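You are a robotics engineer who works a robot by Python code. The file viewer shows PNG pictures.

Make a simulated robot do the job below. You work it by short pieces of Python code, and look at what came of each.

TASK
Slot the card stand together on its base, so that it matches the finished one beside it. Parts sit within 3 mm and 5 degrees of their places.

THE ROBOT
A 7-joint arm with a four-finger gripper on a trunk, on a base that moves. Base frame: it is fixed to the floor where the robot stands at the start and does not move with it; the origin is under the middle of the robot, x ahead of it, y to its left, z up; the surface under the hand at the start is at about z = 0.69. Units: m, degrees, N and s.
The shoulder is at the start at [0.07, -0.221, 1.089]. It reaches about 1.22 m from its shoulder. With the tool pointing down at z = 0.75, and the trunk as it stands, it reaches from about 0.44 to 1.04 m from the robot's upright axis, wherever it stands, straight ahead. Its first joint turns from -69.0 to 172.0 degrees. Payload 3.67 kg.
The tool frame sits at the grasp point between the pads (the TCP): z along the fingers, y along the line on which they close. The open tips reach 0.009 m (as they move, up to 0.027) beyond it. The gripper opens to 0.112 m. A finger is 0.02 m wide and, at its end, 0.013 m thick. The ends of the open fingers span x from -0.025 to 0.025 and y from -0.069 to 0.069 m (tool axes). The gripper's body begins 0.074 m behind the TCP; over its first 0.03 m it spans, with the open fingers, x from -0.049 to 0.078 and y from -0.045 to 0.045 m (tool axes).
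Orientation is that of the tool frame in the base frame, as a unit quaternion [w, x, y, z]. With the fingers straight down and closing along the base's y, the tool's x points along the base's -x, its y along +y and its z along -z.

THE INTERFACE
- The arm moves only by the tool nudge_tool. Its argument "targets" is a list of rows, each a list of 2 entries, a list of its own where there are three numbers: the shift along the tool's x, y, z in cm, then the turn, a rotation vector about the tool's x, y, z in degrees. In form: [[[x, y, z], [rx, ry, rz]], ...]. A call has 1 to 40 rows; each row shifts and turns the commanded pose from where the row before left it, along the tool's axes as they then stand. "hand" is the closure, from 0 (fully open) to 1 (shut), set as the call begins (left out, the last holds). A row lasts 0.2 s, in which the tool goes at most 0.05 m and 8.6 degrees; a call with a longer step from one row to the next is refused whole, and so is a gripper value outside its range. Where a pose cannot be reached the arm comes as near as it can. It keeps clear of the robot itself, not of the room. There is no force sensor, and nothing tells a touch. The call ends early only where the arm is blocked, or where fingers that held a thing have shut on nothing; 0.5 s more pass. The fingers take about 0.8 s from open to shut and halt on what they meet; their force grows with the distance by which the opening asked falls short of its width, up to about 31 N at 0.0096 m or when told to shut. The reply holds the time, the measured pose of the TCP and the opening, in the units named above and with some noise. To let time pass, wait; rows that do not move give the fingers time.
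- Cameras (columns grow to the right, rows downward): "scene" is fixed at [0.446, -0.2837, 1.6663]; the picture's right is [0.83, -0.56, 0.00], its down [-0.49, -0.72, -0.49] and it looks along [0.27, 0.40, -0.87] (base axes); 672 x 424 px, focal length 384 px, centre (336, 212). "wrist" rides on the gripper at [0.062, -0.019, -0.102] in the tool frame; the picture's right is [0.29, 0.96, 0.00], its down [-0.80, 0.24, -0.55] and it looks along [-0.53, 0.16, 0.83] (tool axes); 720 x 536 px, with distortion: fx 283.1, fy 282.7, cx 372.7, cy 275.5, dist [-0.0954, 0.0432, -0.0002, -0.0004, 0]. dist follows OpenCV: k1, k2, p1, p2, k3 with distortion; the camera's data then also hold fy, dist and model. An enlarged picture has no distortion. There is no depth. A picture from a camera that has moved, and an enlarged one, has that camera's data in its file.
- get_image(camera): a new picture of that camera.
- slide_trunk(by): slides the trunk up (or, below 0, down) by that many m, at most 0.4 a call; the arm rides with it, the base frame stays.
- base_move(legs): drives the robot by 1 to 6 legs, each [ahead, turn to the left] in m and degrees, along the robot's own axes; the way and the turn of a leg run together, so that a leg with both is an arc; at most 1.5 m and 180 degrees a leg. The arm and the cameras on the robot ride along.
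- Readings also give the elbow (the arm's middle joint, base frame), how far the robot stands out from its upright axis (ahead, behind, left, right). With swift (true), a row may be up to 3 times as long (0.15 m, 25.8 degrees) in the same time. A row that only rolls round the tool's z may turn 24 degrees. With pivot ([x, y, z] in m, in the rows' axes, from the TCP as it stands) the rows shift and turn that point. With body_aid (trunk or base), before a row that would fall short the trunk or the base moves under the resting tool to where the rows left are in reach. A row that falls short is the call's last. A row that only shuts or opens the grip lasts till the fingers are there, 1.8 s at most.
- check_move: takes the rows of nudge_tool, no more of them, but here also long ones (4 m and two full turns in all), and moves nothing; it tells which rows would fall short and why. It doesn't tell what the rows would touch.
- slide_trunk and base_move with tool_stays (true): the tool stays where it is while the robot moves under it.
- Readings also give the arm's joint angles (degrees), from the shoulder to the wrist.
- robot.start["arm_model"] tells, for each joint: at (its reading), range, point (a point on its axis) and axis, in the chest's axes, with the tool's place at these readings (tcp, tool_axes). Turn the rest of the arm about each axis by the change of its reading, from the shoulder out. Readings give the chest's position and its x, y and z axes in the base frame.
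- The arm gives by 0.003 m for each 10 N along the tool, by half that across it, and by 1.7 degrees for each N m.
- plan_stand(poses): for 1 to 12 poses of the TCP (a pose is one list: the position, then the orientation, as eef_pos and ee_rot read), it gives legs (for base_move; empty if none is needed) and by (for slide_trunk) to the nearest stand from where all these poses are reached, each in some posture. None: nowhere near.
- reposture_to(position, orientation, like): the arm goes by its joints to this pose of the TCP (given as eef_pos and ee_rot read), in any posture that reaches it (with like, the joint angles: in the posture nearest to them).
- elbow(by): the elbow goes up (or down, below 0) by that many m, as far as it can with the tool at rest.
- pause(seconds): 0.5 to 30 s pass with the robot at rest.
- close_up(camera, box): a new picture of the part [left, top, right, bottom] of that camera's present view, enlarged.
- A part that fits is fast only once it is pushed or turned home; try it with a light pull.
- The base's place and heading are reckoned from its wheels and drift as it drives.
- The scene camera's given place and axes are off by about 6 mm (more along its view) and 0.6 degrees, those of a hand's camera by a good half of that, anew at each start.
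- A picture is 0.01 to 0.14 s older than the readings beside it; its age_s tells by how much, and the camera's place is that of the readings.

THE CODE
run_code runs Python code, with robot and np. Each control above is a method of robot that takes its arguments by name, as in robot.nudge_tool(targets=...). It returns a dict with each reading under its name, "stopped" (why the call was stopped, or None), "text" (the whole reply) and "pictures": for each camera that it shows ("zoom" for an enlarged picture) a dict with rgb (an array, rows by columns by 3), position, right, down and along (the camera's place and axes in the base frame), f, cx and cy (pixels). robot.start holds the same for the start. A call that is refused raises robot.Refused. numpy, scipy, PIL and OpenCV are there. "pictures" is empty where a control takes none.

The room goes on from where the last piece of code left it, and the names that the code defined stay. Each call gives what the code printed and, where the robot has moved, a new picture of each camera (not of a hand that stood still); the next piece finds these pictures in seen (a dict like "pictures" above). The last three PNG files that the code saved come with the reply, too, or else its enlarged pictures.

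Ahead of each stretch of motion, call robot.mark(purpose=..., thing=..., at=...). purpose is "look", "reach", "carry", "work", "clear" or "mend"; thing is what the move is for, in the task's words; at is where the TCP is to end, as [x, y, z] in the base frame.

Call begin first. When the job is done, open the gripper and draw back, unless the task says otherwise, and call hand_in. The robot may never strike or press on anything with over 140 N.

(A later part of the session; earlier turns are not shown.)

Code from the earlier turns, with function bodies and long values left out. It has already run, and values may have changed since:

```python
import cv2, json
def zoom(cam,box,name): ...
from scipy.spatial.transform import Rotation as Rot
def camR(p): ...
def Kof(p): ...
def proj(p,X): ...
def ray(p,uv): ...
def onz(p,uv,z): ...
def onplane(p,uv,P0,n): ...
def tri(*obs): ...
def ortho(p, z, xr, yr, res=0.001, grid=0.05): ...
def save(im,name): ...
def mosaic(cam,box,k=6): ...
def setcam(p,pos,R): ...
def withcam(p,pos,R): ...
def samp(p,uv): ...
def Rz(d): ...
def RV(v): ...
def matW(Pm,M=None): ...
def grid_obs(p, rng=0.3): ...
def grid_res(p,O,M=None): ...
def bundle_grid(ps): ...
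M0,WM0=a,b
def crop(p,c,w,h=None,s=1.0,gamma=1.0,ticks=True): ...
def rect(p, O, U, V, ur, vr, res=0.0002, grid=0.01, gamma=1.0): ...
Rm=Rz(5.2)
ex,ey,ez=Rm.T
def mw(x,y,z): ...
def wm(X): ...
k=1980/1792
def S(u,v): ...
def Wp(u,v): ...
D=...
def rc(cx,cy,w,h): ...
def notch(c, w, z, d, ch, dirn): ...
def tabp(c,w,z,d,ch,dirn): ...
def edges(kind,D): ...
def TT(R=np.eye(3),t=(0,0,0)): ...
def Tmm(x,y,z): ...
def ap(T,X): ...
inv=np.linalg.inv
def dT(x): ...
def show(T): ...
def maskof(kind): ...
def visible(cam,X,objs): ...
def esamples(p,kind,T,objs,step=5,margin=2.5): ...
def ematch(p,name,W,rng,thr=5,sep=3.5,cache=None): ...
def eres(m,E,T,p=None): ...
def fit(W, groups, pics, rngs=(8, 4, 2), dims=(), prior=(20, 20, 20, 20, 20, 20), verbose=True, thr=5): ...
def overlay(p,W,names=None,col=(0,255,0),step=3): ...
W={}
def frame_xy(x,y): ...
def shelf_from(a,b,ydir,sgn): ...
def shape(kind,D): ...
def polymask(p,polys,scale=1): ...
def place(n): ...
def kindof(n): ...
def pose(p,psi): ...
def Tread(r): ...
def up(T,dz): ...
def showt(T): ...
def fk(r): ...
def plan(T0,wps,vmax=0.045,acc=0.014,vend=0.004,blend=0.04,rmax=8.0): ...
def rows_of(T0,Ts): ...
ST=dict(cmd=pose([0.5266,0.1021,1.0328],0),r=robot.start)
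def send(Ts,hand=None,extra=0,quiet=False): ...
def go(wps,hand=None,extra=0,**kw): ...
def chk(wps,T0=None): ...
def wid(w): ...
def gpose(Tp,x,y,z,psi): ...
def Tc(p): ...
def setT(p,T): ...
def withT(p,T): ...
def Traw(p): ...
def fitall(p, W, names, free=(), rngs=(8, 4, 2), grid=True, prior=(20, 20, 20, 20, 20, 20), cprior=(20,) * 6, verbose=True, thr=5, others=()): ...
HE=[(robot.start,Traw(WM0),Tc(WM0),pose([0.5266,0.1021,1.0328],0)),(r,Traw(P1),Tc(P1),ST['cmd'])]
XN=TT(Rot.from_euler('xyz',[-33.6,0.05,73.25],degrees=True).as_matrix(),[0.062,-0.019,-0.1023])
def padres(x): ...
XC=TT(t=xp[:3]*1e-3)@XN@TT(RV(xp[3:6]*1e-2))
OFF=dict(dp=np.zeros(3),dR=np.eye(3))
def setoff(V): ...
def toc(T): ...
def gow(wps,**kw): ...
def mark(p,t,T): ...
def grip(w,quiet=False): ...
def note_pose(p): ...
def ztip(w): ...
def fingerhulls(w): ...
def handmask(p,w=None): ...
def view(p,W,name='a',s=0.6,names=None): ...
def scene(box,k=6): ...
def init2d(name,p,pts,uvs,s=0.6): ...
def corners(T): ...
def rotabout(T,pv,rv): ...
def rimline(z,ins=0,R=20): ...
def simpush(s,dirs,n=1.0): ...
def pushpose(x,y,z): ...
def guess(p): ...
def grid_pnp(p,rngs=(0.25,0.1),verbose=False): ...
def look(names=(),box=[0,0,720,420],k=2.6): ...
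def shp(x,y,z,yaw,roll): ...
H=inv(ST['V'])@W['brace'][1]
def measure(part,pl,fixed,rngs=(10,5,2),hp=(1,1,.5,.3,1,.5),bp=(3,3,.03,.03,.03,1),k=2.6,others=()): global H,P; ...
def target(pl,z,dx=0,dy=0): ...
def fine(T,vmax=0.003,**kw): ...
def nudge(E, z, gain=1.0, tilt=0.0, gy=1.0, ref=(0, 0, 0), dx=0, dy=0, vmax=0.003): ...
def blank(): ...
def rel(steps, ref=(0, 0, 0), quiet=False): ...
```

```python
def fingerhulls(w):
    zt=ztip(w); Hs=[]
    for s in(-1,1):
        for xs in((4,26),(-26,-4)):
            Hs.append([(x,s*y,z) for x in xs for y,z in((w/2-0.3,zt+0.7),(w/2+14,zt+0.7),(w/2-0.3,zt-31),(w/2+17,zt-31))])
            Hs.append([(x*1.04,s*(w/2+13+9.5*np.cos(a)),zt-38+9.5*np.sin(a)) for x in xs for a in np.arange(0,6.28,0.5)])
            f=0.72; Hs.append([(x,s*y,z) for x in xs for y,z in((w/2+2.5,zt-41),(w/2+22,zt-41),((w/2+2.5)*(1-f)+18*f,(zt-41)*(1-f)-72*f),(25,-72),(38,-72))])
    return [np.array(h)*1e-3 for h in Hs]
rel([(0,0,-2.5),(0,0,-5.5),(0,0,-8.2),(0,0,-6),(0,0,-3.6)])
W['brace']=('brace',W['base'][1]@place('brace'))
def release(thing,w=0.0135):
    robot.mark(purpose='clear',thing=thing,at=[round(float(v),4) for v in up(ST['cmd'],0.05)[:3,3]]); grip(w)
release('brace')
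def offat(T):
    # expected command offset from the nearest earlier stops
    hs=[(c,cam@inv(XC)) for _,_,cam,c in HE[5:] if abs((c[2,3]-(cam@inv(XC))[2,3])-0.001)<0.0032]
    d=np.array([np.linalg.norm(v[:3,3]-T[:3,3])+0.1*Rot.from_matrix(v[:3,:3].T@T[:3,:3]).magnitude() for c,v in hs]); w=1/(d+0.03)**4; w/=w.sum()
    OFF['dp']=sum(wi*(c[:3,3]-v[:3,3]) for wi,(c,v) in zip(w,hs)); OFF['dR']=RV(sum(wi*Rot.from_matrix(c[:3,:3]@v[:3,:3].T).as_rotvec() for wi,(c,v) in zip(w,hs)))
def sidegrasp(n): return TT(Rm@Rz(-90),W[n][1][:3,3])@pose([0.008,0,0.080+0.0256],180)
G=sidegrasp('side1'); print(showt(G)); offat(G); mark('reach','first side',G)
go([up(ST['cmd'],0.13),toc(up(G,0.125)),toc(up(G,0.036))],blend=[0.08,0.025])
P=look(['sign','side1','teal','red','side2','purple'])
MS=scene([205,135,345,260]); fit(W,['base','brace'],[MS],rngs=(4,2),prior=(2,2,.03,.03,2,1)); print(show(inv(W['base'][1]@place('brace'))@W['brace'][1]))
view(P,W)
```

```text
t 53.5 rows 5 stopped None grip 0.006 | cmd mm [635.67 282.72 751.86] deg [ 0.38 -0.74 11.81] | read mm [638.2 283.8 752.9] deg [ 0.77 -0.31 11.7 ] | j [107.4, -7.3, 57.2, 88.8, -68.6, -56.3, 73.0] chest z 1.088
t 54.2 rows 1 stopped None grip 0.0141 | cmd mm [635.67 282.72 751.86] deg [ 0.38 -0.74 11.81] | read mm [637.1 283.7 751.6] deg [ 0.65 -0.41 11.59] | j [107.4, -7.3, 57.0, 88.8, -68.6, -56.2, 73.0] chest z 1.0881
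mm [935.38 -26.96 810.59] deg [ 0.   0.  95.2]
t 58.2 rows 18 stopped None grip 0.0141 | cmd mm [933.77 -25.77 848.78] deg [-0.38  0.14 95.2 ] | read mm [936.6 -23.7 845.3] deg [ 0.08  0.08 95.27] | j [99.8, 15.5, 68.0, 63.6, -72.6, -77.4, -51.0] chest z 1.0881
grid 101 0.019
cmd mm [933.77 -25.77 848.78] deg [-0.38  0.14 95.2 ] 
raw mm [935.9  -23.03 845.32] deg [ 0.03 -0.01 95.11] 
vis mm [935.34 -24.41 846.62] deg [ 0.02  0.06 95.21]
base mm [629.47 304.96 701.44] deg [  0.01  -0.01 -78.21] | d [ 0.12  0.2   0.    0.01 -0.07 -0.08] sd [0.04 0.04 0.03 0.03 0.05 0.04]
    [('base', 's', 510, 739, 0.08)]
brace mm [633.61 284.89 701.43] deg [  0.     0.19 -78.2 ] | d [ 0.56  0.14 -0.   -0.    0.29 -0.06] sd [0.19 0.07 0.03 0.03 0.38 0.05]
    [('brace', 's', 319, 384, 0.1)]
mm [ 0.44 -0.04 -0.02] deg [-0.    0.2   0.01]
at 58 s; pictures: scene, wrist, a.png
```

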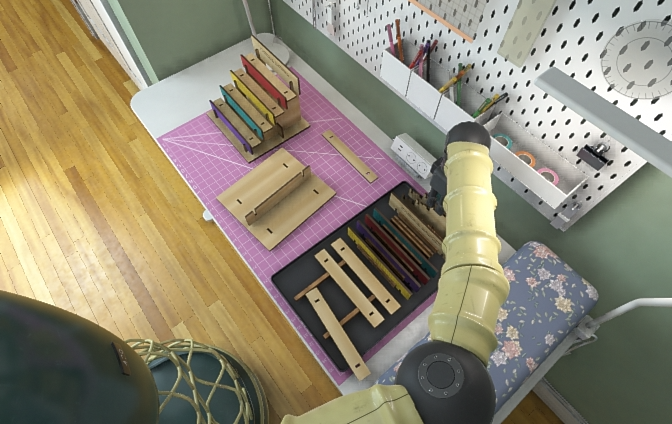

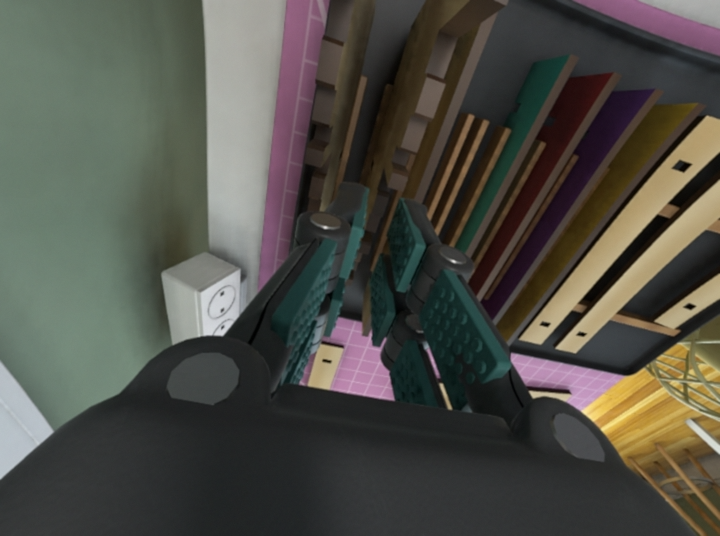

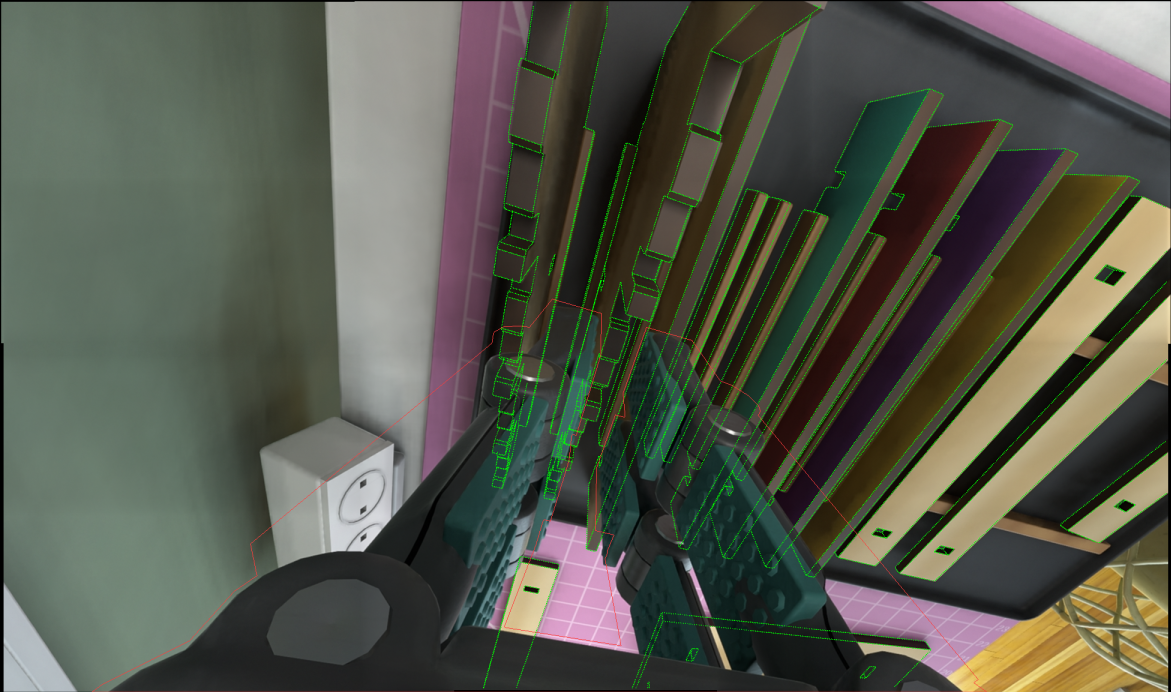

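```python
print('desk back',wm(onz(M0,np.array([(700,215),(1100,560),(1750,1125)])*k+3,0.6905)))
MW=scene([360,0,672,424],3); save(MW['rgb'],'a')
```

```text
desk back [[ 570.1335  534.3434   -2.    ]
 [ 578.0309  129.1851   -2.    ]
 [ 585.8457 -376.7079   -2.    ]]
at 58 s; pictures: a.png
```

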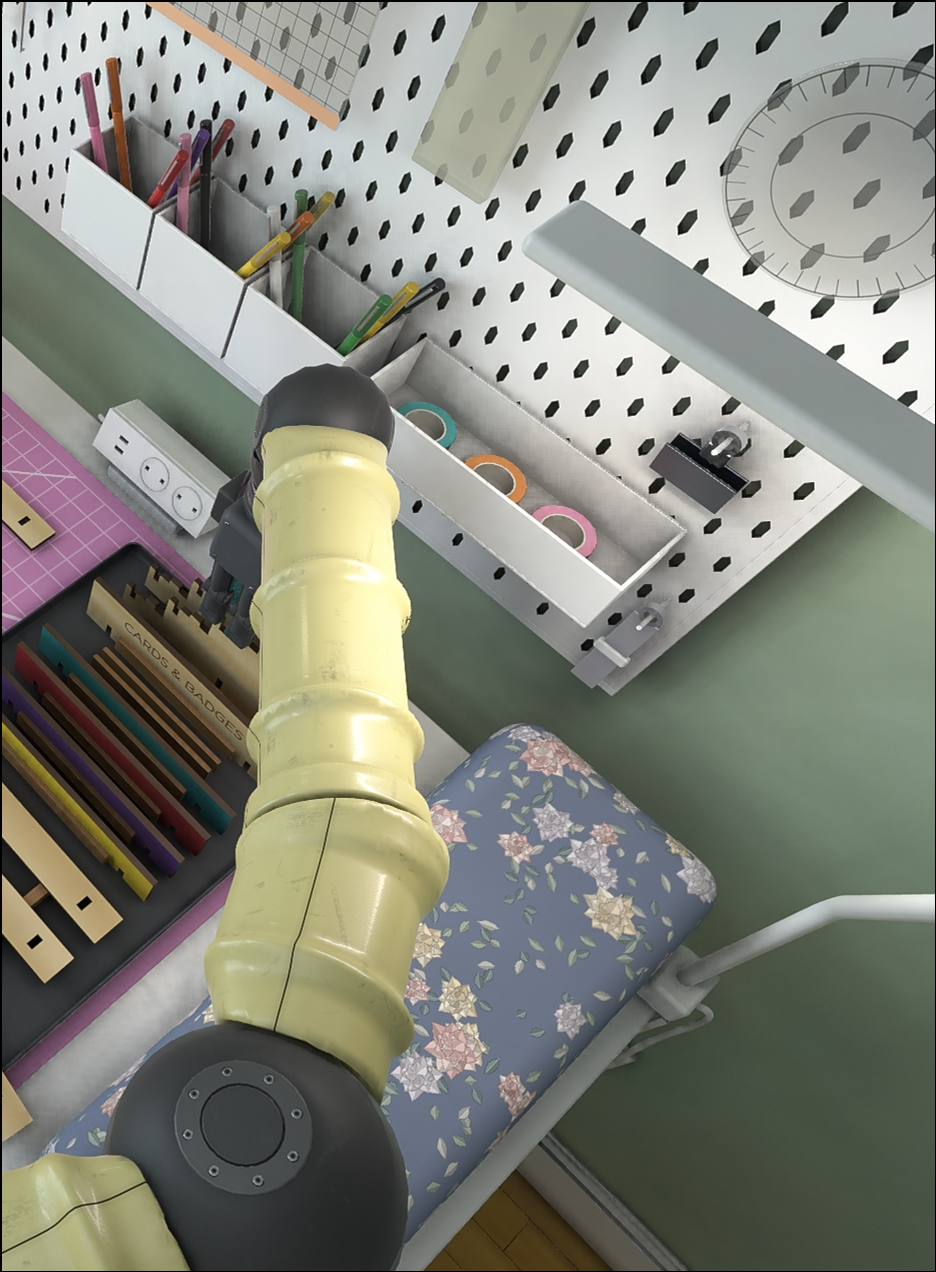

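```python
sk=onz(MW,[(520,1165),(630,1268)],0.0); print('skirting foot',wm(sk))
nw=Rz(6.2)[:,0]
for xw in (580,600):
    P0=mw(xw,-256,0)
    hs=onplane(MW,[(458,539),(500,573),(543,608)],P0,nw); print(xw,'hole pitch',np.linalg.norm(np.diff(hs,axis=0),axis=1))
    for back,front in (((685,533),(620,588)),((425,337),(371,381)),((135,118),(72,152))):
        B_=onplane(MW,back,P0-0.003*nw,nw)[0]; F_=onz(MW,front,B_[2])[0]; print('  ',wm(B_),wm(F_))
for z in (1.2,1.3,1.4,1.5): print('lamp if z',z,wm(onz(MW,[(525,248),(580,203),(930,525)],z)).round(0).tolist())
print('wrist',wm(ap(ST['V'],[0,0,-0.222])),proj(MW,ap(ST['V'],[0,0,-0.222])), 'elbow',wm(ST['r']['elbow']))
q=ap(ST['V'],[0,0,-0.222]); print([np.linalg.norm(np.cross(ray(MW,u)[0],q-MW['position'])) for u in [(325,364),(392,410),(262,410),(370,378)]])
```

```text
skirting foot [[  616.4792  -874.3308  -692.5   ]
 [  627.3561 -1036.6634  -692.5   ]]
580 hole pitch [0.0412 0.0409]
   [ 580.5519 -459.5135  351.1798] [ 511.3331 -457.8623  351.1798]
   [ 576.7895 -243.9665  357.2499] [ 514.614  -246.8314  357.2499]
   [571.6088  52.833  365.9204] [504.2819  54.507  365.9204]
600 hole pitch [0.0424 0.0422]
   [ 600.5424 -458.9723  331.9666] [ 529.2051 -457.2706  331.9666]
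   [ 596.6649 -236.828   338.2225] [ 532.5864 -239.7806  338.2225]
   [591.3257  69.0556 347.1584] [521.938   70.7809 347.1584]
lamp if z 1.2 [[519.0, -292.0, 508.0], [575.0, -289.0, 508.0], [516.0, -537.0, 508.0]]
lamp if z 1.3 [[393.0, -331.0, 608.0], [437.0, -329.0, 608.0], [392.0, -525.0, 608.0]]
lamp if z 1.4 [[268.0, -371.0, 708.0], [300.0, -369.0, 708.0], [267.0, -512.0, 708.0]]
lamp if z 1.5 [[142.0, -410.0, 808.0], [163.0, -409.0, 808.0], [142.0, -499.0, 808.0]]
wrist [ 437.9478 -261.9293  376.1202] [[321.7936 431.082 ]] elbow [  49.3083 -532.862   469.6   ]
[np.float64(0.043313865337318964), np.float64(0.044478945677960735), np.float64(0.041226578905219066), np.float64(0.04384200019167334)]
at 58 s; pictures: none, as the robot has not moved
```

```python
PB=setT(mosaic('wrist',[0,340,180,474],4),Tc(P)); save((255*(PB['rgb']/255.)**1.5).astype(np.uint8),'a')
cb=scene([505,185,617,255]); save(cv2.resize((255*(cb['rgb']/255.)**1.3).astype(np.uint8),None,fx=1.5,fy=1.5,interpolation=cv2.INTER_CUBIC),'b')
```

```text
at 58 s; pictures: a.png, b.png
```

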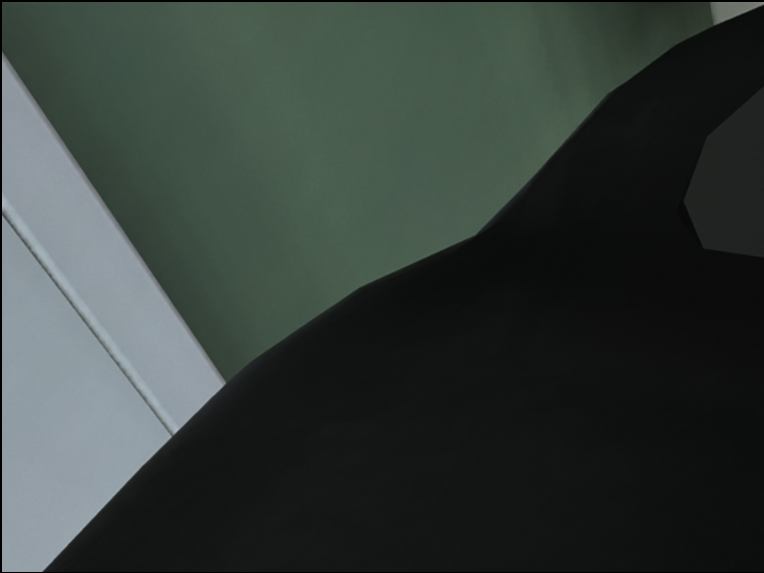

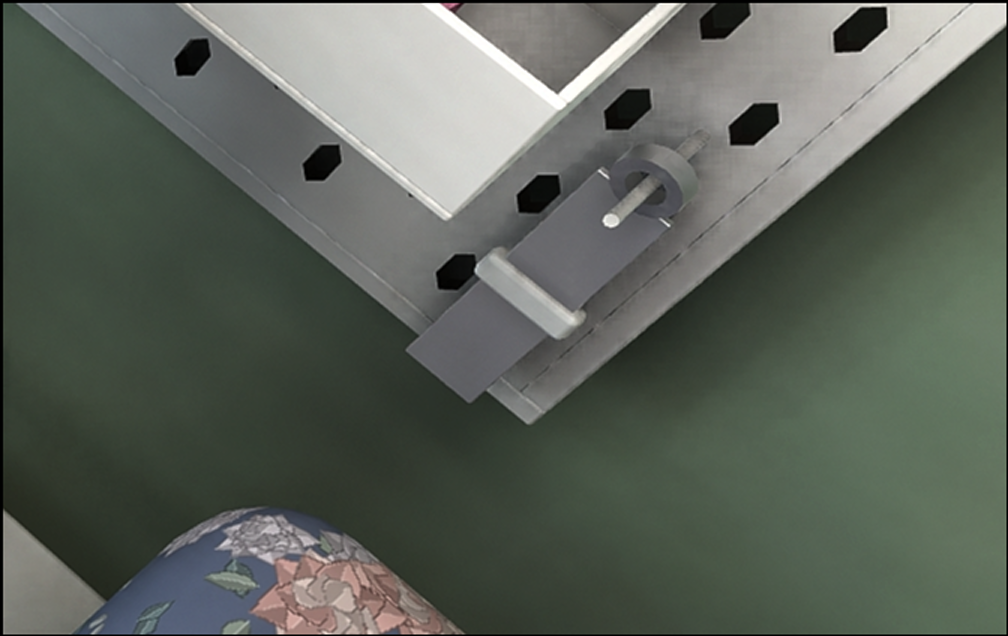

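```python
for uw_,us_ in (([(3,52),(225,382)],[(18,3),(528,424)]),([(3,209),(173,434)],[(46,3),(523,394)])):
    v=ray(PB,uw_); n_=np.cross(v[0],v[1]); X=onplane(cb,np.array(us_)/1.5,PB['position'],n_); print(wm(X))
    v=ray(cb,np.array(us_)/1.5); n_=np.cross(v[0],v[1]); X=onplane(PB,uw_,cb['position'],n_); print(wm(X))
P0=X[0]
for back,front,bot in (((685,533),(620,588),(584,627)),((425,337),(371,381),None),((135,118),(72,152),(60,228))):
    B_=onplane(MW,back,P0-0.002*nw,nw)[0]; F_=onz(MW,front,B_[2])[0]; print('  ',wm(B_),wm(F_),wm(onplane(MW,bot,F_,nw)) if bot else '')
```

```text
[[ 595.0516 -338.3792  164.907 ]
 [ 594.9928 -506.4615  164.7403]]
[[ 595.1089 -174.7466  165.0693]
 [ 595.1355  -98.5589  165.1449]]
[[ 595.1223 -344.5045  172.2057]
 [ 595.8784 -500.2004  171.449 ]]
[[ 594.2089 -156.4033  173.1199]
 [ 593.9399 -101.018   173.3891]]
   [ 597.4914 -459.0549  334.8991] [ 526.4773 -457.3609  334.8991] [[ 526.5055 -458.9737  285.0403]]
   [ 593.6314 -237.9175  341.1266] [ 529.8434 -240.8567  341.1266] 
   [588.3164  66.5796 350.022 ] [519.2432  68.297  350.022 ] [[519.2008  70.7257 270.5732]]
at 58 s; pictures: none, as the robot has not moved
```

```python
def take(part,G,fixed,hp=(1,1,.5,1,.5,.5),w=0):
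    global P,H
    setoff(ST['V']); top=G.copy(); top[2,3]=ST['V'][2,3]-0.005
    gow([top,G],acc=0.005,vend=0.002,blend=0.004); grip(w)
    P=look(fixed); fit(W,[part],[P],rngs=(14,6,2),prior=hp); H=inv(ST['V'])@W[part][1]; print('H',show(H)); setoff(ST['V'])
take('side1',G,['sign','teal','red','side2','purple'])
view(P,W,'b')
assert 0.004<ST['r']['grip_width']<0.008
Lf=toc(up(ST['V'],0.09))
G=target('sideR',0); offat(G); mark('carry','first side',G)
go([Lf,toc(up(G,0.10)),toc(up(G,0.058))],blend=[0.02,0.025])
E=measure('side1','sideR',['base','brace'],hp=(1,1,.5,1,.5,.5))
view(P,W)
```

```text
t 59.7 rows 6 stopped None grip 0.0141 | cmd mm [933.81 -28.32 812.75] deg [-0.4   0.08 95.18] | read mm [936.7 -28.8 809.5] deg [ 0.08  0.08 95.27] | j [98.1, 15.3, 66.3, 63.3, -72.8, -74.8, -51.2] chest z 1.088
t 60.3 rows 1 stopped None grip 0.0063 | cmd mm [933.81 -28.32 812.75] deg [-0.4   0.08 95.18] | read mm [937.  -29.  809.3] deg [ 0.    0.   95.27] | j [98.1, 15.3, 66.3, 63.2, -72.8, -74.8, -51.2] chest z 1.0881
grid 57 0.016
cam d [-0.34 -0.28 -0.02 -0.06  0.03 -0.03] sd [0.01 0.01 0.01 0.   0.   0.  ] grid 57 0.031
    sign/w 155/175 0.18; teal/w 359/395 0.51; red/w 330/366 0.39; side2/w 392/579 0.26; purple/w 348/350 0.38;
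cmd mm [933.81 -28.32 812.75] deg [-0.4   0.08 95.18] 
raw mm [934.4  -26.99 809.18] deg [-0.01  0.01 95.17] 
vis mm [936.43 -28.08 809.25] deg [ 0.03  0.01 95.22]
side1 mm [935.   -19.41 704.9 ] deg [  0.11  -0.08 -84.56] | d [ 0.45  0.3  -0.08  0.28 -0.29  0.38] sd [0.25 0.12 0.12 0.13 0.18 0.11]
    [('side1', 'w', 100, 521, 0.2)]
H mm [ -8.78   0.58 104.35] deg [-179.86    0.07   -0.22]
t 64.3 rows 17 stopped None grip 0.0063 | cmd mm [544.21 275.95 863.77] deg [ -0.21   0.13 101.63] | read mm [547.  278.6 862.7] deg [  0.25   0.06 101.61] | j [109.0, -1.3, 72.0, 101.3, -73.6, -69.1, -5.1] chest z 1.0894
cam d [ 0.01 -0.01  0.   -0.   -0.   -0.  ] sd [0.04 0.03 0.02 0.01 0.01 0.01] grid 159 0.011
  base mm [629.48 305.01 701.45] deg [  0.01  -0.02 -78.22] | d [-0.06  0.02  0.01  0.   -0.02 -0.  ] sd [0.02 0.04 0.03 0.03 0.02 0.02]
  side1 mm [541.22 287.9  759.52] deg [ -0.36  -0.02 -78.38] | d [-0.12 -0.28  0.01 -0.54  0.08 -0.19] sd [0.19 0.08 0.08 0.04 0.13 0.09]
    base/w 288/364 0.12; brace/w 485/544 0.11; side1/w 177/570 0.24;
cmd mm [544.21 275.95 863.77] deg [ -0.21   0.13 101.63] 
raw mm [546.46 278.37 861.84] deg [  0.18  -0.07 101.42] 
vis mm [544.17 279.41 863.84] deg [  0.19  -0.   101.51]
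H mm [ -8.9    0.86 104.33] deg [179.83   0.03  -0.11] 
ERR mm [-1.24  0.56 58.09] deg [-0.37  0.   -0.16]
at 64 s; pictures: scene, wrist, b.png, a.png
```

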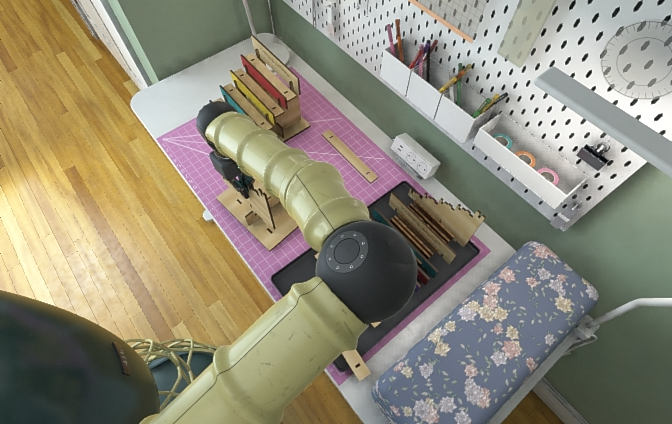

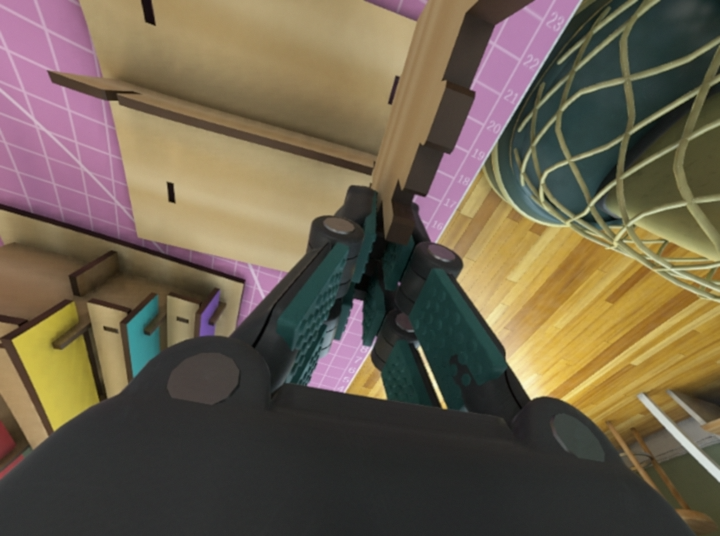

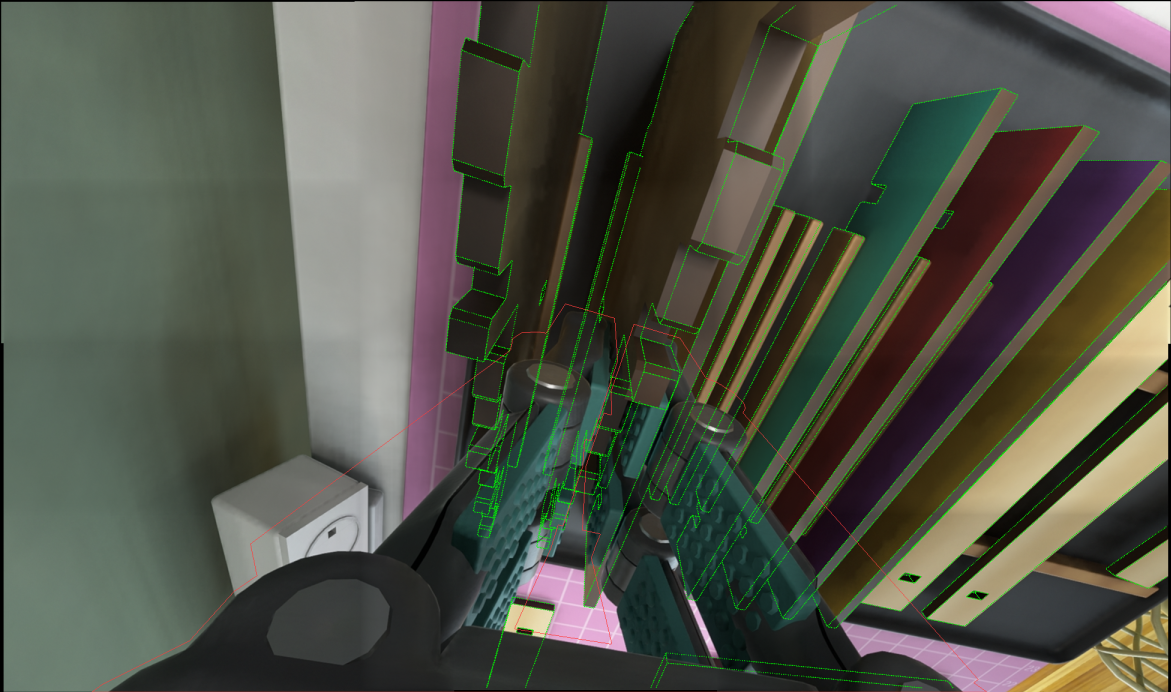

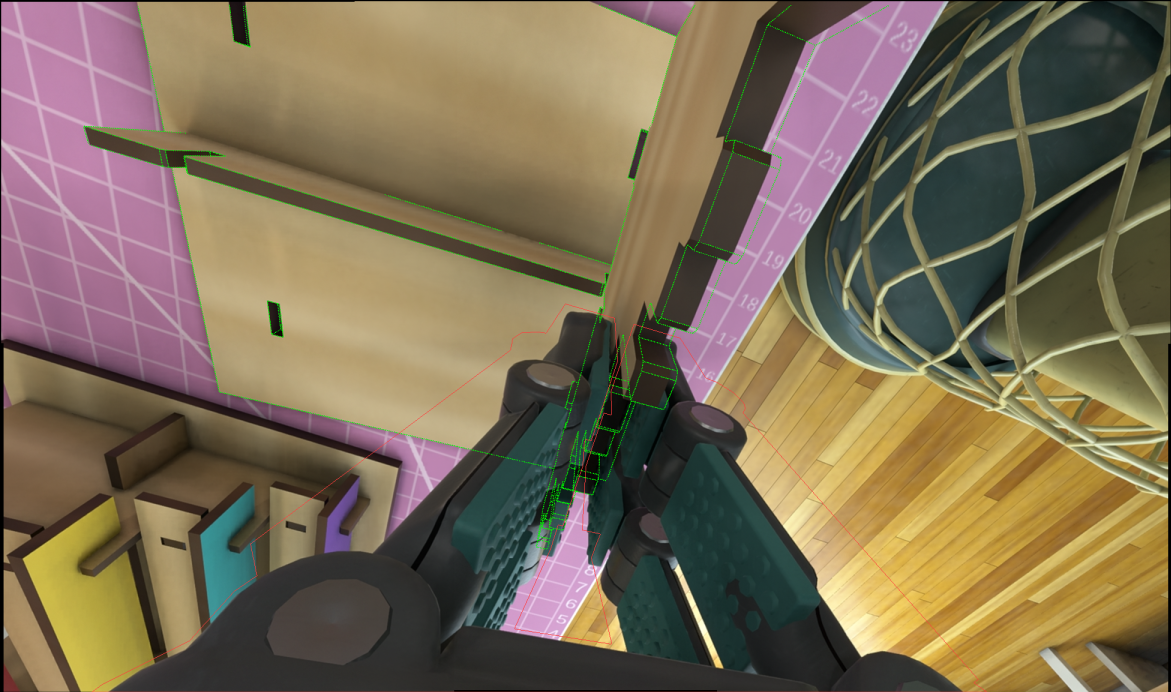

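```python
Hb=TT(Rot.from_euler('xyz',[179.83,0.54,-90.08],degrees=True).as_matrix(),[0.00206,-0.00045,0.05146])
def canon(H,kind):
    n0=Hb[:3,0]; n=H[:3,1] if kind=='side' else H[:3,0]; n=n*np.sign(n@n0)
    H=TT(RV(np.cross(n,n0))@H[:3,:3],H[:3,3]); H[:3,3]-=n0*((H[:3,3]-Hb[:3,3])@n0); return H
H=canon(H,'side'); W['side1']=('side',ST['V']@H)
fit(W,['side1'],[P],rngs=(16,6,2),prior=(1,1,.5,1,.5,.5)); print(show(inv(ST['V'])@W['side1'][1]))
MS=scene([205,170,317,240])
fit(W,['side1'],[P,MS],rngs=(3,2),prior=(1,1,.5,1,.5,.5)); H=inv(ST['V'])@W['side1'][1]; print(show(H))
fit(W,['brace'],[P],rngs=(3,2),prior=(.3,.3,.03,.03,2,.3)); print('brace',show(inv(W['base'][1]@place('brace'))@W['brace'][1]))
E=inv(W['base'][1]@place('sideR'))@W['side1'][1]; print(show(E))
view(P,W); view(MS,W,'b',1.6)
```

```text
side1 mm [541.41 287.81 759.56] deg [ -0.85  -0.08 -78.47] | d [ 0.12 -1.62  0.04 -2.1  -0.1  -0.1 ] sd [0.13 0.05 0.06 0.02 0.09 0.05]
    [('side1', 'w', 405, 516, 0.17)]
mm [ -8.78   0.69 104.29] deg [179.34   0.09  -0.02]
side1 mm [541.27 287.9  759.49] deg [ -0.85  -0.03 -78.4 ] | d [-0.12 -0.12 -0.08 -0.01  0.08  0.11] sd [0.1  0.04 0.05 0.02 0.07 0.04]
    [('side1', 'w', 406, 516, 0.22), ('side1', 's', 343, 666, 0.36)]
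mm [ -8.9    0.8  104.36] deg [179.33   0.04  -0.08]
brace mm [633.45 284.8  701.44] deg [  0.01   0.03 -78.21] | d [ 0.11 -0.2  -0.   -0.   -0.25 -0.01] sd [0.04 0.07 0.03 0.03 0.08 0.02]
    [('brace', 'w', 483, 542, 0.07)]
brace mm [ 0.55 -0.24 -0.02] deg [-0.01  0.06  0.  ]
mm [-1.24  0.61 58.05] deg [-0.87 -0.01 -0.19]
at 64 s; pictures: a.png, b.png
```

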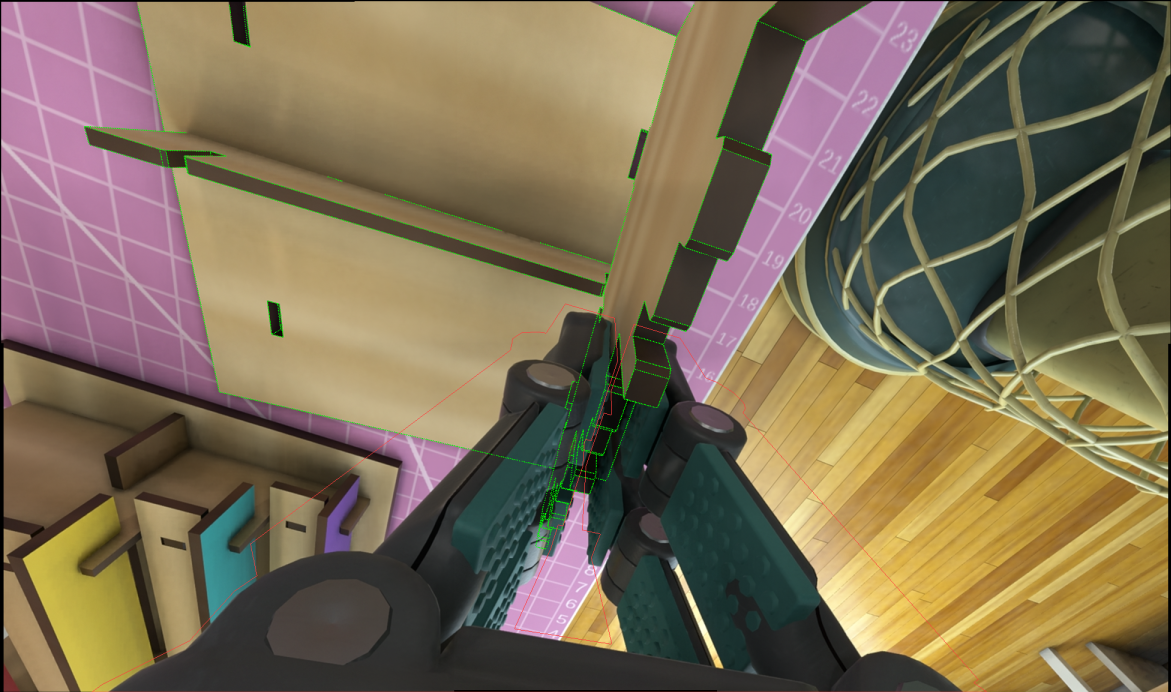

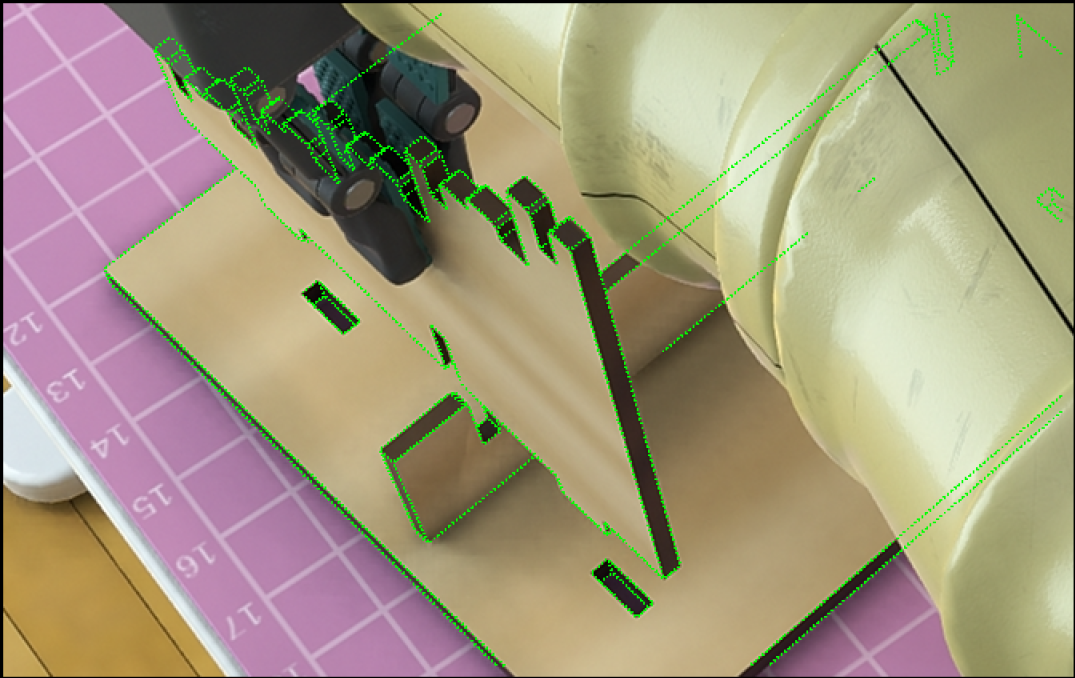

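```python
def corr(E,z,dx=0,dy=0,tilt=0.0,gy=1.0,ref=(0,0,0),gain=1.0):
    Rb=W['base'][1][:3,:3]; ref=np.array(ref)*1e-3
    e=ap(E,ref)-ref-np.array([dx,dy,z])*1e-3; e[:2]*=gain
    rv=-Rot.from_matrix(E[:3,:3]).as_rotvec()*[tilt,tilt,gy]
    return TT(t=-Rb@e)@rotabout(ST['cmd'],ap(ST['cmd']@H,ref),np.degrees(Rb@rv))
def lower(E,zs,vmax=0.008,**kw): return go([corr(E,z,**kw) for z in zs],vmax=vmax,acc=0.002,vend=0.0015,blend=0.002)
lower(E,[54,28],dx=0.35,dy=-0.15,tilt=1.0)
E=measure('side1','sideR',['base','brace'],rngs=(16,6,2),hp=(1,1,.5,1,.5,.5)); blank()
```

```text
t 66.2 rows 8 stopped None grip 0.0063 | cmd mm [542.28 273.9  833.71] deg [ -1.08   0.12 101.82] | read mm [545.1 274.8 833. ] deg [ -0.57  -0.02 101.93] | j [107.8, -1.7, 70.0, 102.2, -76.2, -66.9, -4.1] chest z 1.0894
cam d [-0. -0. -0. -0.  0.  0.] sd [0.04 0.03 0.02 0.01 0.01 0.01] grid 131 0.014
  base mm [629.42 305.03 701.46] deg [  0.02  -0.02 -78.21] | d [-0.03 -0.06  0.01  0.01  0.    0.02] sd [0.02 0.04 0.03 0.03 0.02 0.02]
  side1 mm [540.52 284.7  730.13] deg [ -0.01  -0.05 -77.96] | d [ 0.1   0.27  0.08  0.19 -0.07 -0.11] sd [0.13 0.05 0.06 0.03 0.09 0.05]
    base/w 262/351 0.15; brace/w 564/623 0.07; side1/w 403/515 0.18;
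cmd mm [542.28 273.9  833.71] deg [ -1.08   0.12 101.82] 
raw mm [545.32 275.14 832.86] deg [ -0.63  -0.06 101.98] 
vis mm [541.91 275.95 834.41] deg [ -0.55  -0.03 102.02]
H mm [ -8.79   0.54 104.28] deg [179.44   0.08  -0.02] 
ERR mm [ 1.75 -0.73 28.7 ] deg [-0.03 -0.03  0.24]
at 66 s; pictures: scene, wrist
```

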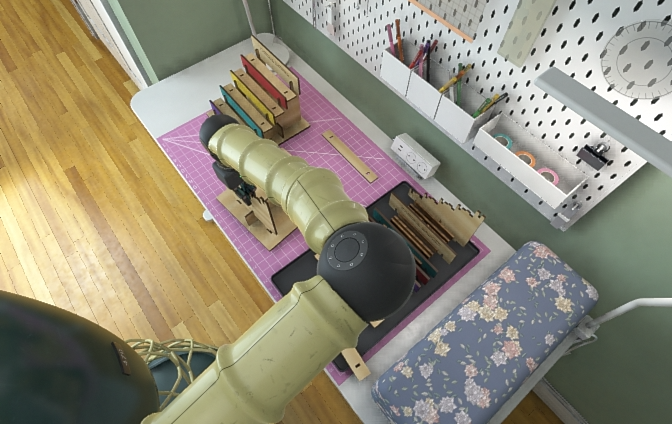

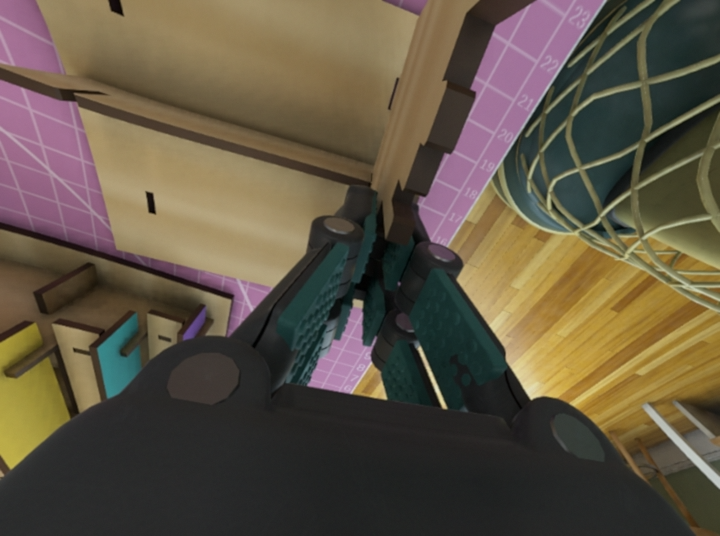

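```python
lower(E,[27.5,11],dx=0.5,dy=-0.15,gy=0.8,vmax=0.005)
E=measure('side1','sideR',['base','brace'],rngs=(16,6,2),hp=(1,1,.5,1,.5,.5)); blank()
```

```text
t 67.8 rows 6 stopped None grip 0.0063 | cmd mm [542.57 275.23 816.01] deg [ -1.08   0.12 101.62] | read mm [545.7 276.2 816.1] deg [ -0.41  -0.04 101.61] | j [107.1, -2.3, 68.6, 101.8, -76.9, -65.6, -3.4] chest z 1.0894
cam d [ 0. -0. -0. -0. -0.  0.] sd [0.04 0.03 0.02 0.01 0.01 0.01] grid 111 0.013
  base mm [629.36 305.21 701.45] deg [  0.02  -0.03 -78.35] | d [-0.18 -0.01 -0.01  0.   -0.01 -0.26] sd [0.02 0.05 0.03 0.03 0.02 0.02]
  side1 mm [541.2  285.95 712.92] deg [ -0.09  -0.03 -78.47] | d [ 0.05 -0.02 -0.   -0.02 -0.03  0.01] sd [0.13 0.07 0.07 0.03 0.1  0.06]
    base/w 244/301 0.19; brace/w 546/602 0.06; side1/w 363/508 0.19;
cmd mm [542.57 275.23 816.01] deg [ -1.08   0.12 101.62] 
raw mm [542.82 276.84 816.54] deg [ -0.44  -0.08 101.54] 
vis mm [542.68 277.19 817.2 ] deg [ -0.47  -0.07 101.5 ]
H mm [ -8.75   0.56 104.29] deg [179.44   0.1   -0.03] 
ERR mm [ 1.07  0.21 11.5 ] deg [-0.12  0.01 -0.12]
at 68 s; pictures: scene, wrist
```

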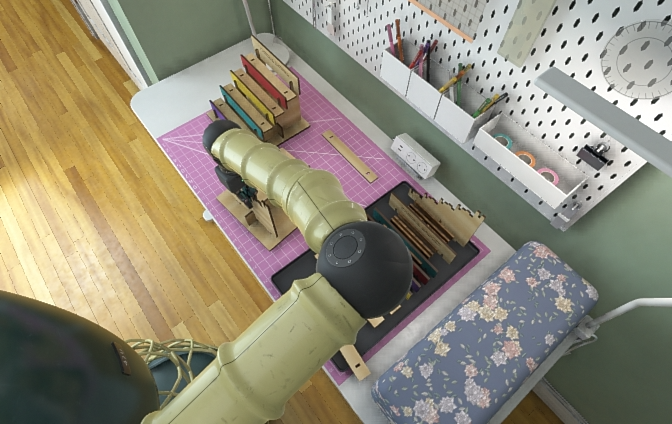

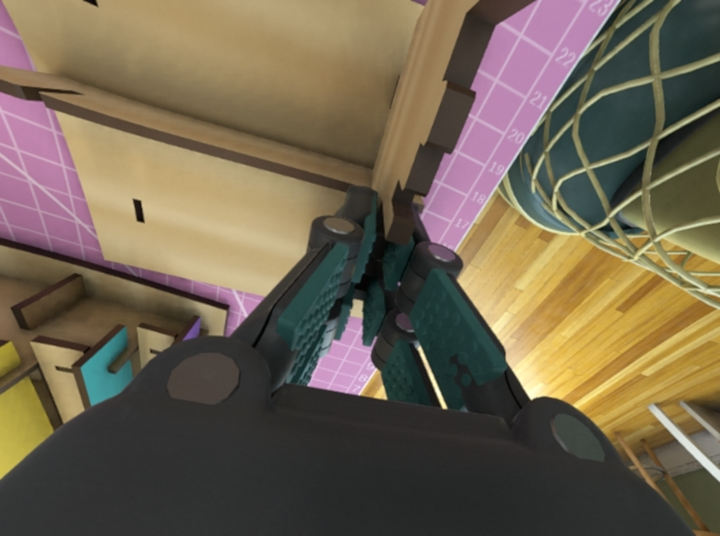

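```python
mark('work','first side, pressed into the base',target('sideR',0))
lower(E,[10,5],dx=0.4,dy=0.05,gy=0.3,vmax=0.003)
E=measure('side1','sideR',['base','brace'],rngs=(16,6,2),hp=(1,1,.5,1,.5,.5)); blank()
```

```text
t 68.7 rows 3 stopped None grip 0.0063 | cmd mm [542.29 275.85 809.51] deg [ -1.08   0.12 101.66] | read mm [545.  275.9 809.9] deg [ -0.5   -0.11 101.61] | j [106.3, -2.4, 68.6, 101.7, -77.8, -65.7, -3.1] chest z 1.0899
cam d [ 0.02 -0.02  0.01 -0.   -0.01 -0.  ] sd [0.04 0.03 0.02 0.01 0.01 0.01] grid 103 0.013
  base mm [629.29 305.51 701.44] deg [  0.01  -0.05 -78.5 ] | d [-0.31 -0.01 -0.01 -0.01 -0.02 -0.25] sd [0.02 0.05 0.03 0.03 0.02 0.02]
  side1 mm [540.99 286.22 706.06] deg [ -0.1   -0.02 -78.45] | d [ 0.02 -0.04 -0.02 -0.01 -0.    0.04] sd [0.14 0.06 0.07 0.04 0.1  0.06]
    base/w 242/300 0.39; brace/w 554/604 0.05; side1/w 366/507 0.19;
cmd mm [542.29 275.85 809.51] deg [ -1.08   0.12 101.66] 
raw mm [544.68 276.44 810.18] deg [ -0.53  -0.14 101.42] 
vis mm [542.5  277.45 810.35] deg [ -0.47  -0.09 101.51]
H mm [ -8.73   0.59 104.3 ] deg [179.43   0.1   -0.05] 
ERR mm [1.3  0.07 4.64] deg [-0.12  0.03  0.05]
at 69 s; pictures: scene, wrist
```

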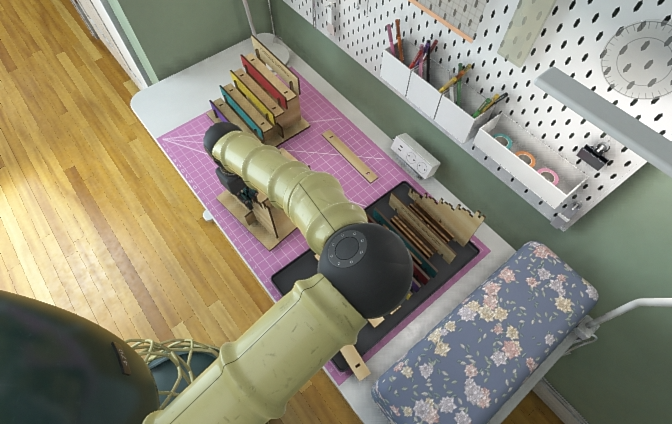

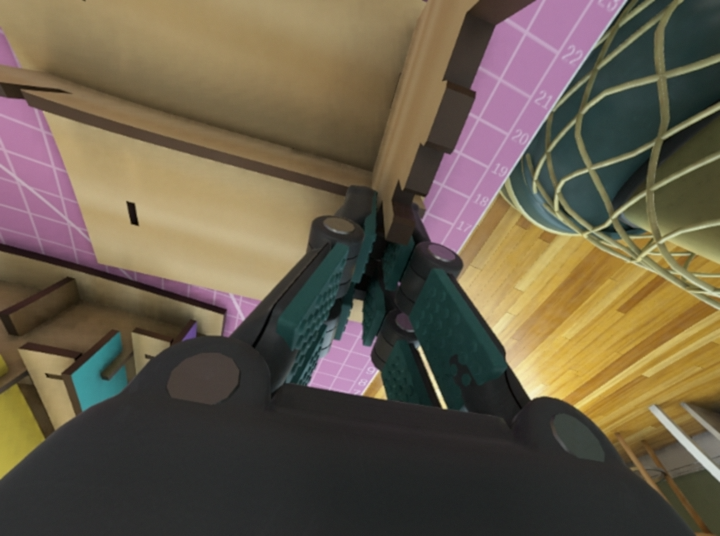

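```python
PLACED={'brace':'brace'}
PRI={'base':(2,2,.03,.03,.03,1),'brace':(.5,.5,.05,.05,1,.5),'side':(.5,.5,.05,1,.05,.5),'rail':(.5,.5,.3,.2,1,.5),'sign':(.5,.5,.3,.2,1,.5),'shelf':(.5,.5,.3,.2,.3,.5)}
def relp(n): return inv(W['base'][1]@place(PLACED[n]))@W[n][1]
def measure(part,pl,rngs=(16,6,2),hp=None,k=2.6,others=(),verbose=False):
    global P,H
    hp=hp or {'side':(1,1,.5,1,.5,.5),'shelf':(1,1,.5,.5,1,.5)}.get(W[part][0],(1,1,.5,.3,1,.5))
    P=handmask(guess(mosaic('wrist',[0,0,720,420],k))); P=grid_pnp(P); n=len(P['gobs'])
    fixed=['base']+[q for q in PLACED if q!=part]
    W[part]=(W[part][0],Tc(P)@inv(XC)@H)
    if n<50: fitall(P,W,fixed,rngs=(16,8,4),grid=n>3,cprior=(1.5,1.5,1.5,.05,.05,.05),verbose=False)
    W[part]=(W[part][0],Tc(P)@inv(XC)@H)
    fitall(P,W,[],free=[fixed,part],rngs=rngs[:-1],prior=[PRI['base'],hp],cprior=(1,1,1,.2,.2,.2),grid=n>3,others=others,verbose=False)
    ms=fitall(P,W,[],free=fixed+[part],rngs=(5,2),prior=[PRI[W[q][0]] for q in fixed]+[hp],cprior=(.3,.3,.3,.05,.05,.05),grid=n>3,others=others,verbose=verbose)
    print('grid',n,' '.join('%s %d/%d %.2f;'%(m['name'],len(m['ids']),m['tot'],np.median(abs(eres(m,edges(W[m['name']][0],D),W[m['name']][1])))) for m in ms))
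    V=Tc(P)@inv(XC); HE.append((ST['r'],Traw(P),Tc(P),ST['cmd'].copy())); ST['V']=V; OFF['raw']=0.5*OFF['raw']+0.5*(V[:3,3]-(Traw(P)@inv(XN))[:3,3])
    H=inv(V)@W[part][1]; E=inv(W['base'][1]@place(pl))@W[part][1]; setoff(V)
    print('base',show(W['base'][1]),'cmd-vis',(OFF['dp']*1000).round(2)); print('H',show(H),'\nERR',show(E)); blank(); return E
rel([(-0.1,0,-2),(-0.2,0,-4.5),(-0.2,0,-6.5),(-0.2,0,-7.7),(-0.2,0,-5.5)])
E=measure('side1','sideR'); print(show(relp('brace')))
```

```text
t 70.2 rows 5 stopped None grip 0.0063 | cmd mm [542.25 276.04 804.01] deg [ -1.08   0.12 101.66] | read mm [545.  276.9 805.7] deg [ -0.65   0.06 101.45] | j [106.2, -2.7, 68.1, 101.7, -78.0, -65.2, -2.9] chest z 1.0899
grid 99 base 255/319 0.13; brace 476/522 0.04; side1 375/513 0.20;
base mm [629.21 305.79 701.42] deg [ -0.    -0.06 -78.52] cmd-vis [ 0.87 -2.37 -1.93]
H mm [ -8.64   0.52 104.3 ] deg [179.48   0.17  -0.04] 
ERR mm [ 0.68 -0.51  0.22] deg [ 0.08 -0.1   0.06]
mm [ 0.24 -0.49 -0.03] deg [-0.01  0.06 -0.19]
at 70 s; pictures: scene, wrist
```

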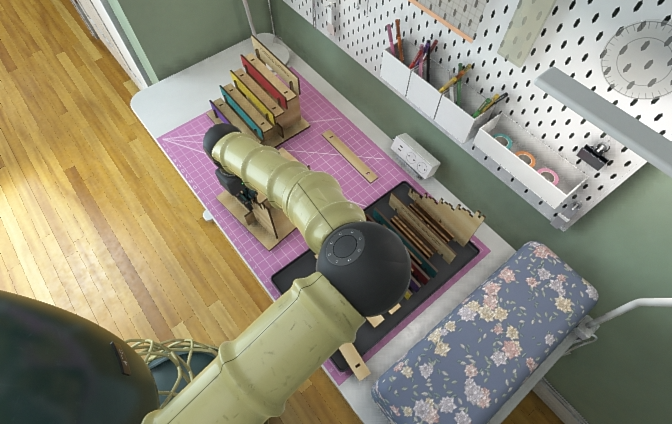

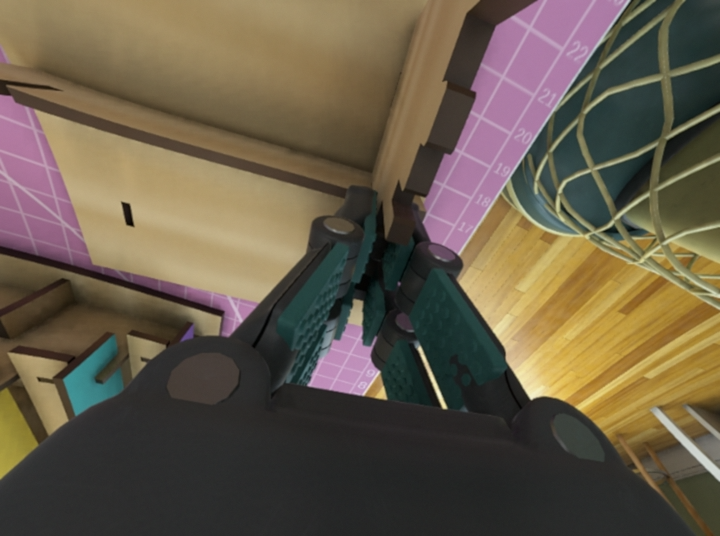

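```python
def offat(T):
    hs=[(c,cam@inv(XC)) for _,_,cam,c in HE[5:] if abs((c[2,3]-(cam@inv(XC))[2,3])-0.0012)<0.0027]
    d=np.array([np.linalg.norm(v[:3,3]-T[:3,3])+0.1*Rot.from_matrix(v[:3,:3].T@T[:3,:3]).magnitude() for c,v in hs]); w=1/(d+0.03)**4; w/=w.sum()
    OFF['dp']=sum(wi*(c[:3,3]-v[:3,3]) for wi,(c,v) in zip(w,hs)); OFF['dR']=RV(sum(wi*Rot.from_matrix(c[:3,:3]@v[:3,:3].T).as_rotvec() for wi,(c,v) in zip(w,hs)))
def survey(box=[205,120,345,260],rngs=(5,2),name='b'):
    global MS
    MS=scene(box); ns=['base']+list(PLACED)
    fitall(MS,W,[],free=ns,rngs=rngs,prior=[PRI[W[q][0]] for q in ns],cprior=(1e-3,)*6,grid=False,verbose=False)
    print('base',show(W['base'][1]))
    for q in PLACED: print('  ',q,PLACED[q],show(relp(q)))
    view(MS,W,name,1)
PLACED['side1']='sideR'
release('first side')
G=sidegrasp('side2'); offat(G); mark('reach','second side',G)
go([up(ST['cmd'],0.10),toc(TT(t=-0.006*ex)@up(G,0.075)),toc(up(G,0.036))],blend=[0.05,0.025])
P=look(['sign','teal','red','side2','purple']); survey(); blank()
```

```text
t 70.7 rows 1 stopped None grip 0.0139 | cmd mm [542.25 276.04 804.01] deg [ -1.08   0.12 101.66] | read mm [545.2 276.9 805.5] deg [ -0.65   0.06 101.45] | j [106.2, -2.7, 68.1, 101.6, -78.0, -65.2, -2.9] chest z 1.0899
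t 74.8 rows 18 stopped None grip 0.0139 | cmd mm [964.08 -24.71 849.68] deg [-0.42  0.08 95.17] | read mm [969.3 -25.9 842.9] deg [ 0.48 -0.18 94.94] | j [98.3, 12.2, 68.0, 54.9, -71.1, -78.7, -55.8] chest z 1.0896
grid 114 0.02
cmd mm [964.08 -24.71 849.68] deg [-0.42  0.08 95.17] 
raw mm [966.48 -25.7  842.58] deg [ 0.32 -0.16 95.09] 
vis mm [967.91 -26.19 844.01] deg [ 0.33 -0.09 94.98]
base mm [629.2  305.59 701.42] deg [ -0.    -0.05 -78.46]
   brace brace mm [ 0.13 -0.32 -0.04] deg [-0.02  0.03 -0.23]
   side1 sideR mm [ 0.42 -0.49  0.22] deg [ 0.05 -0.09  0.08]
at 75 s; pictures: scene, wrist, b.png
```

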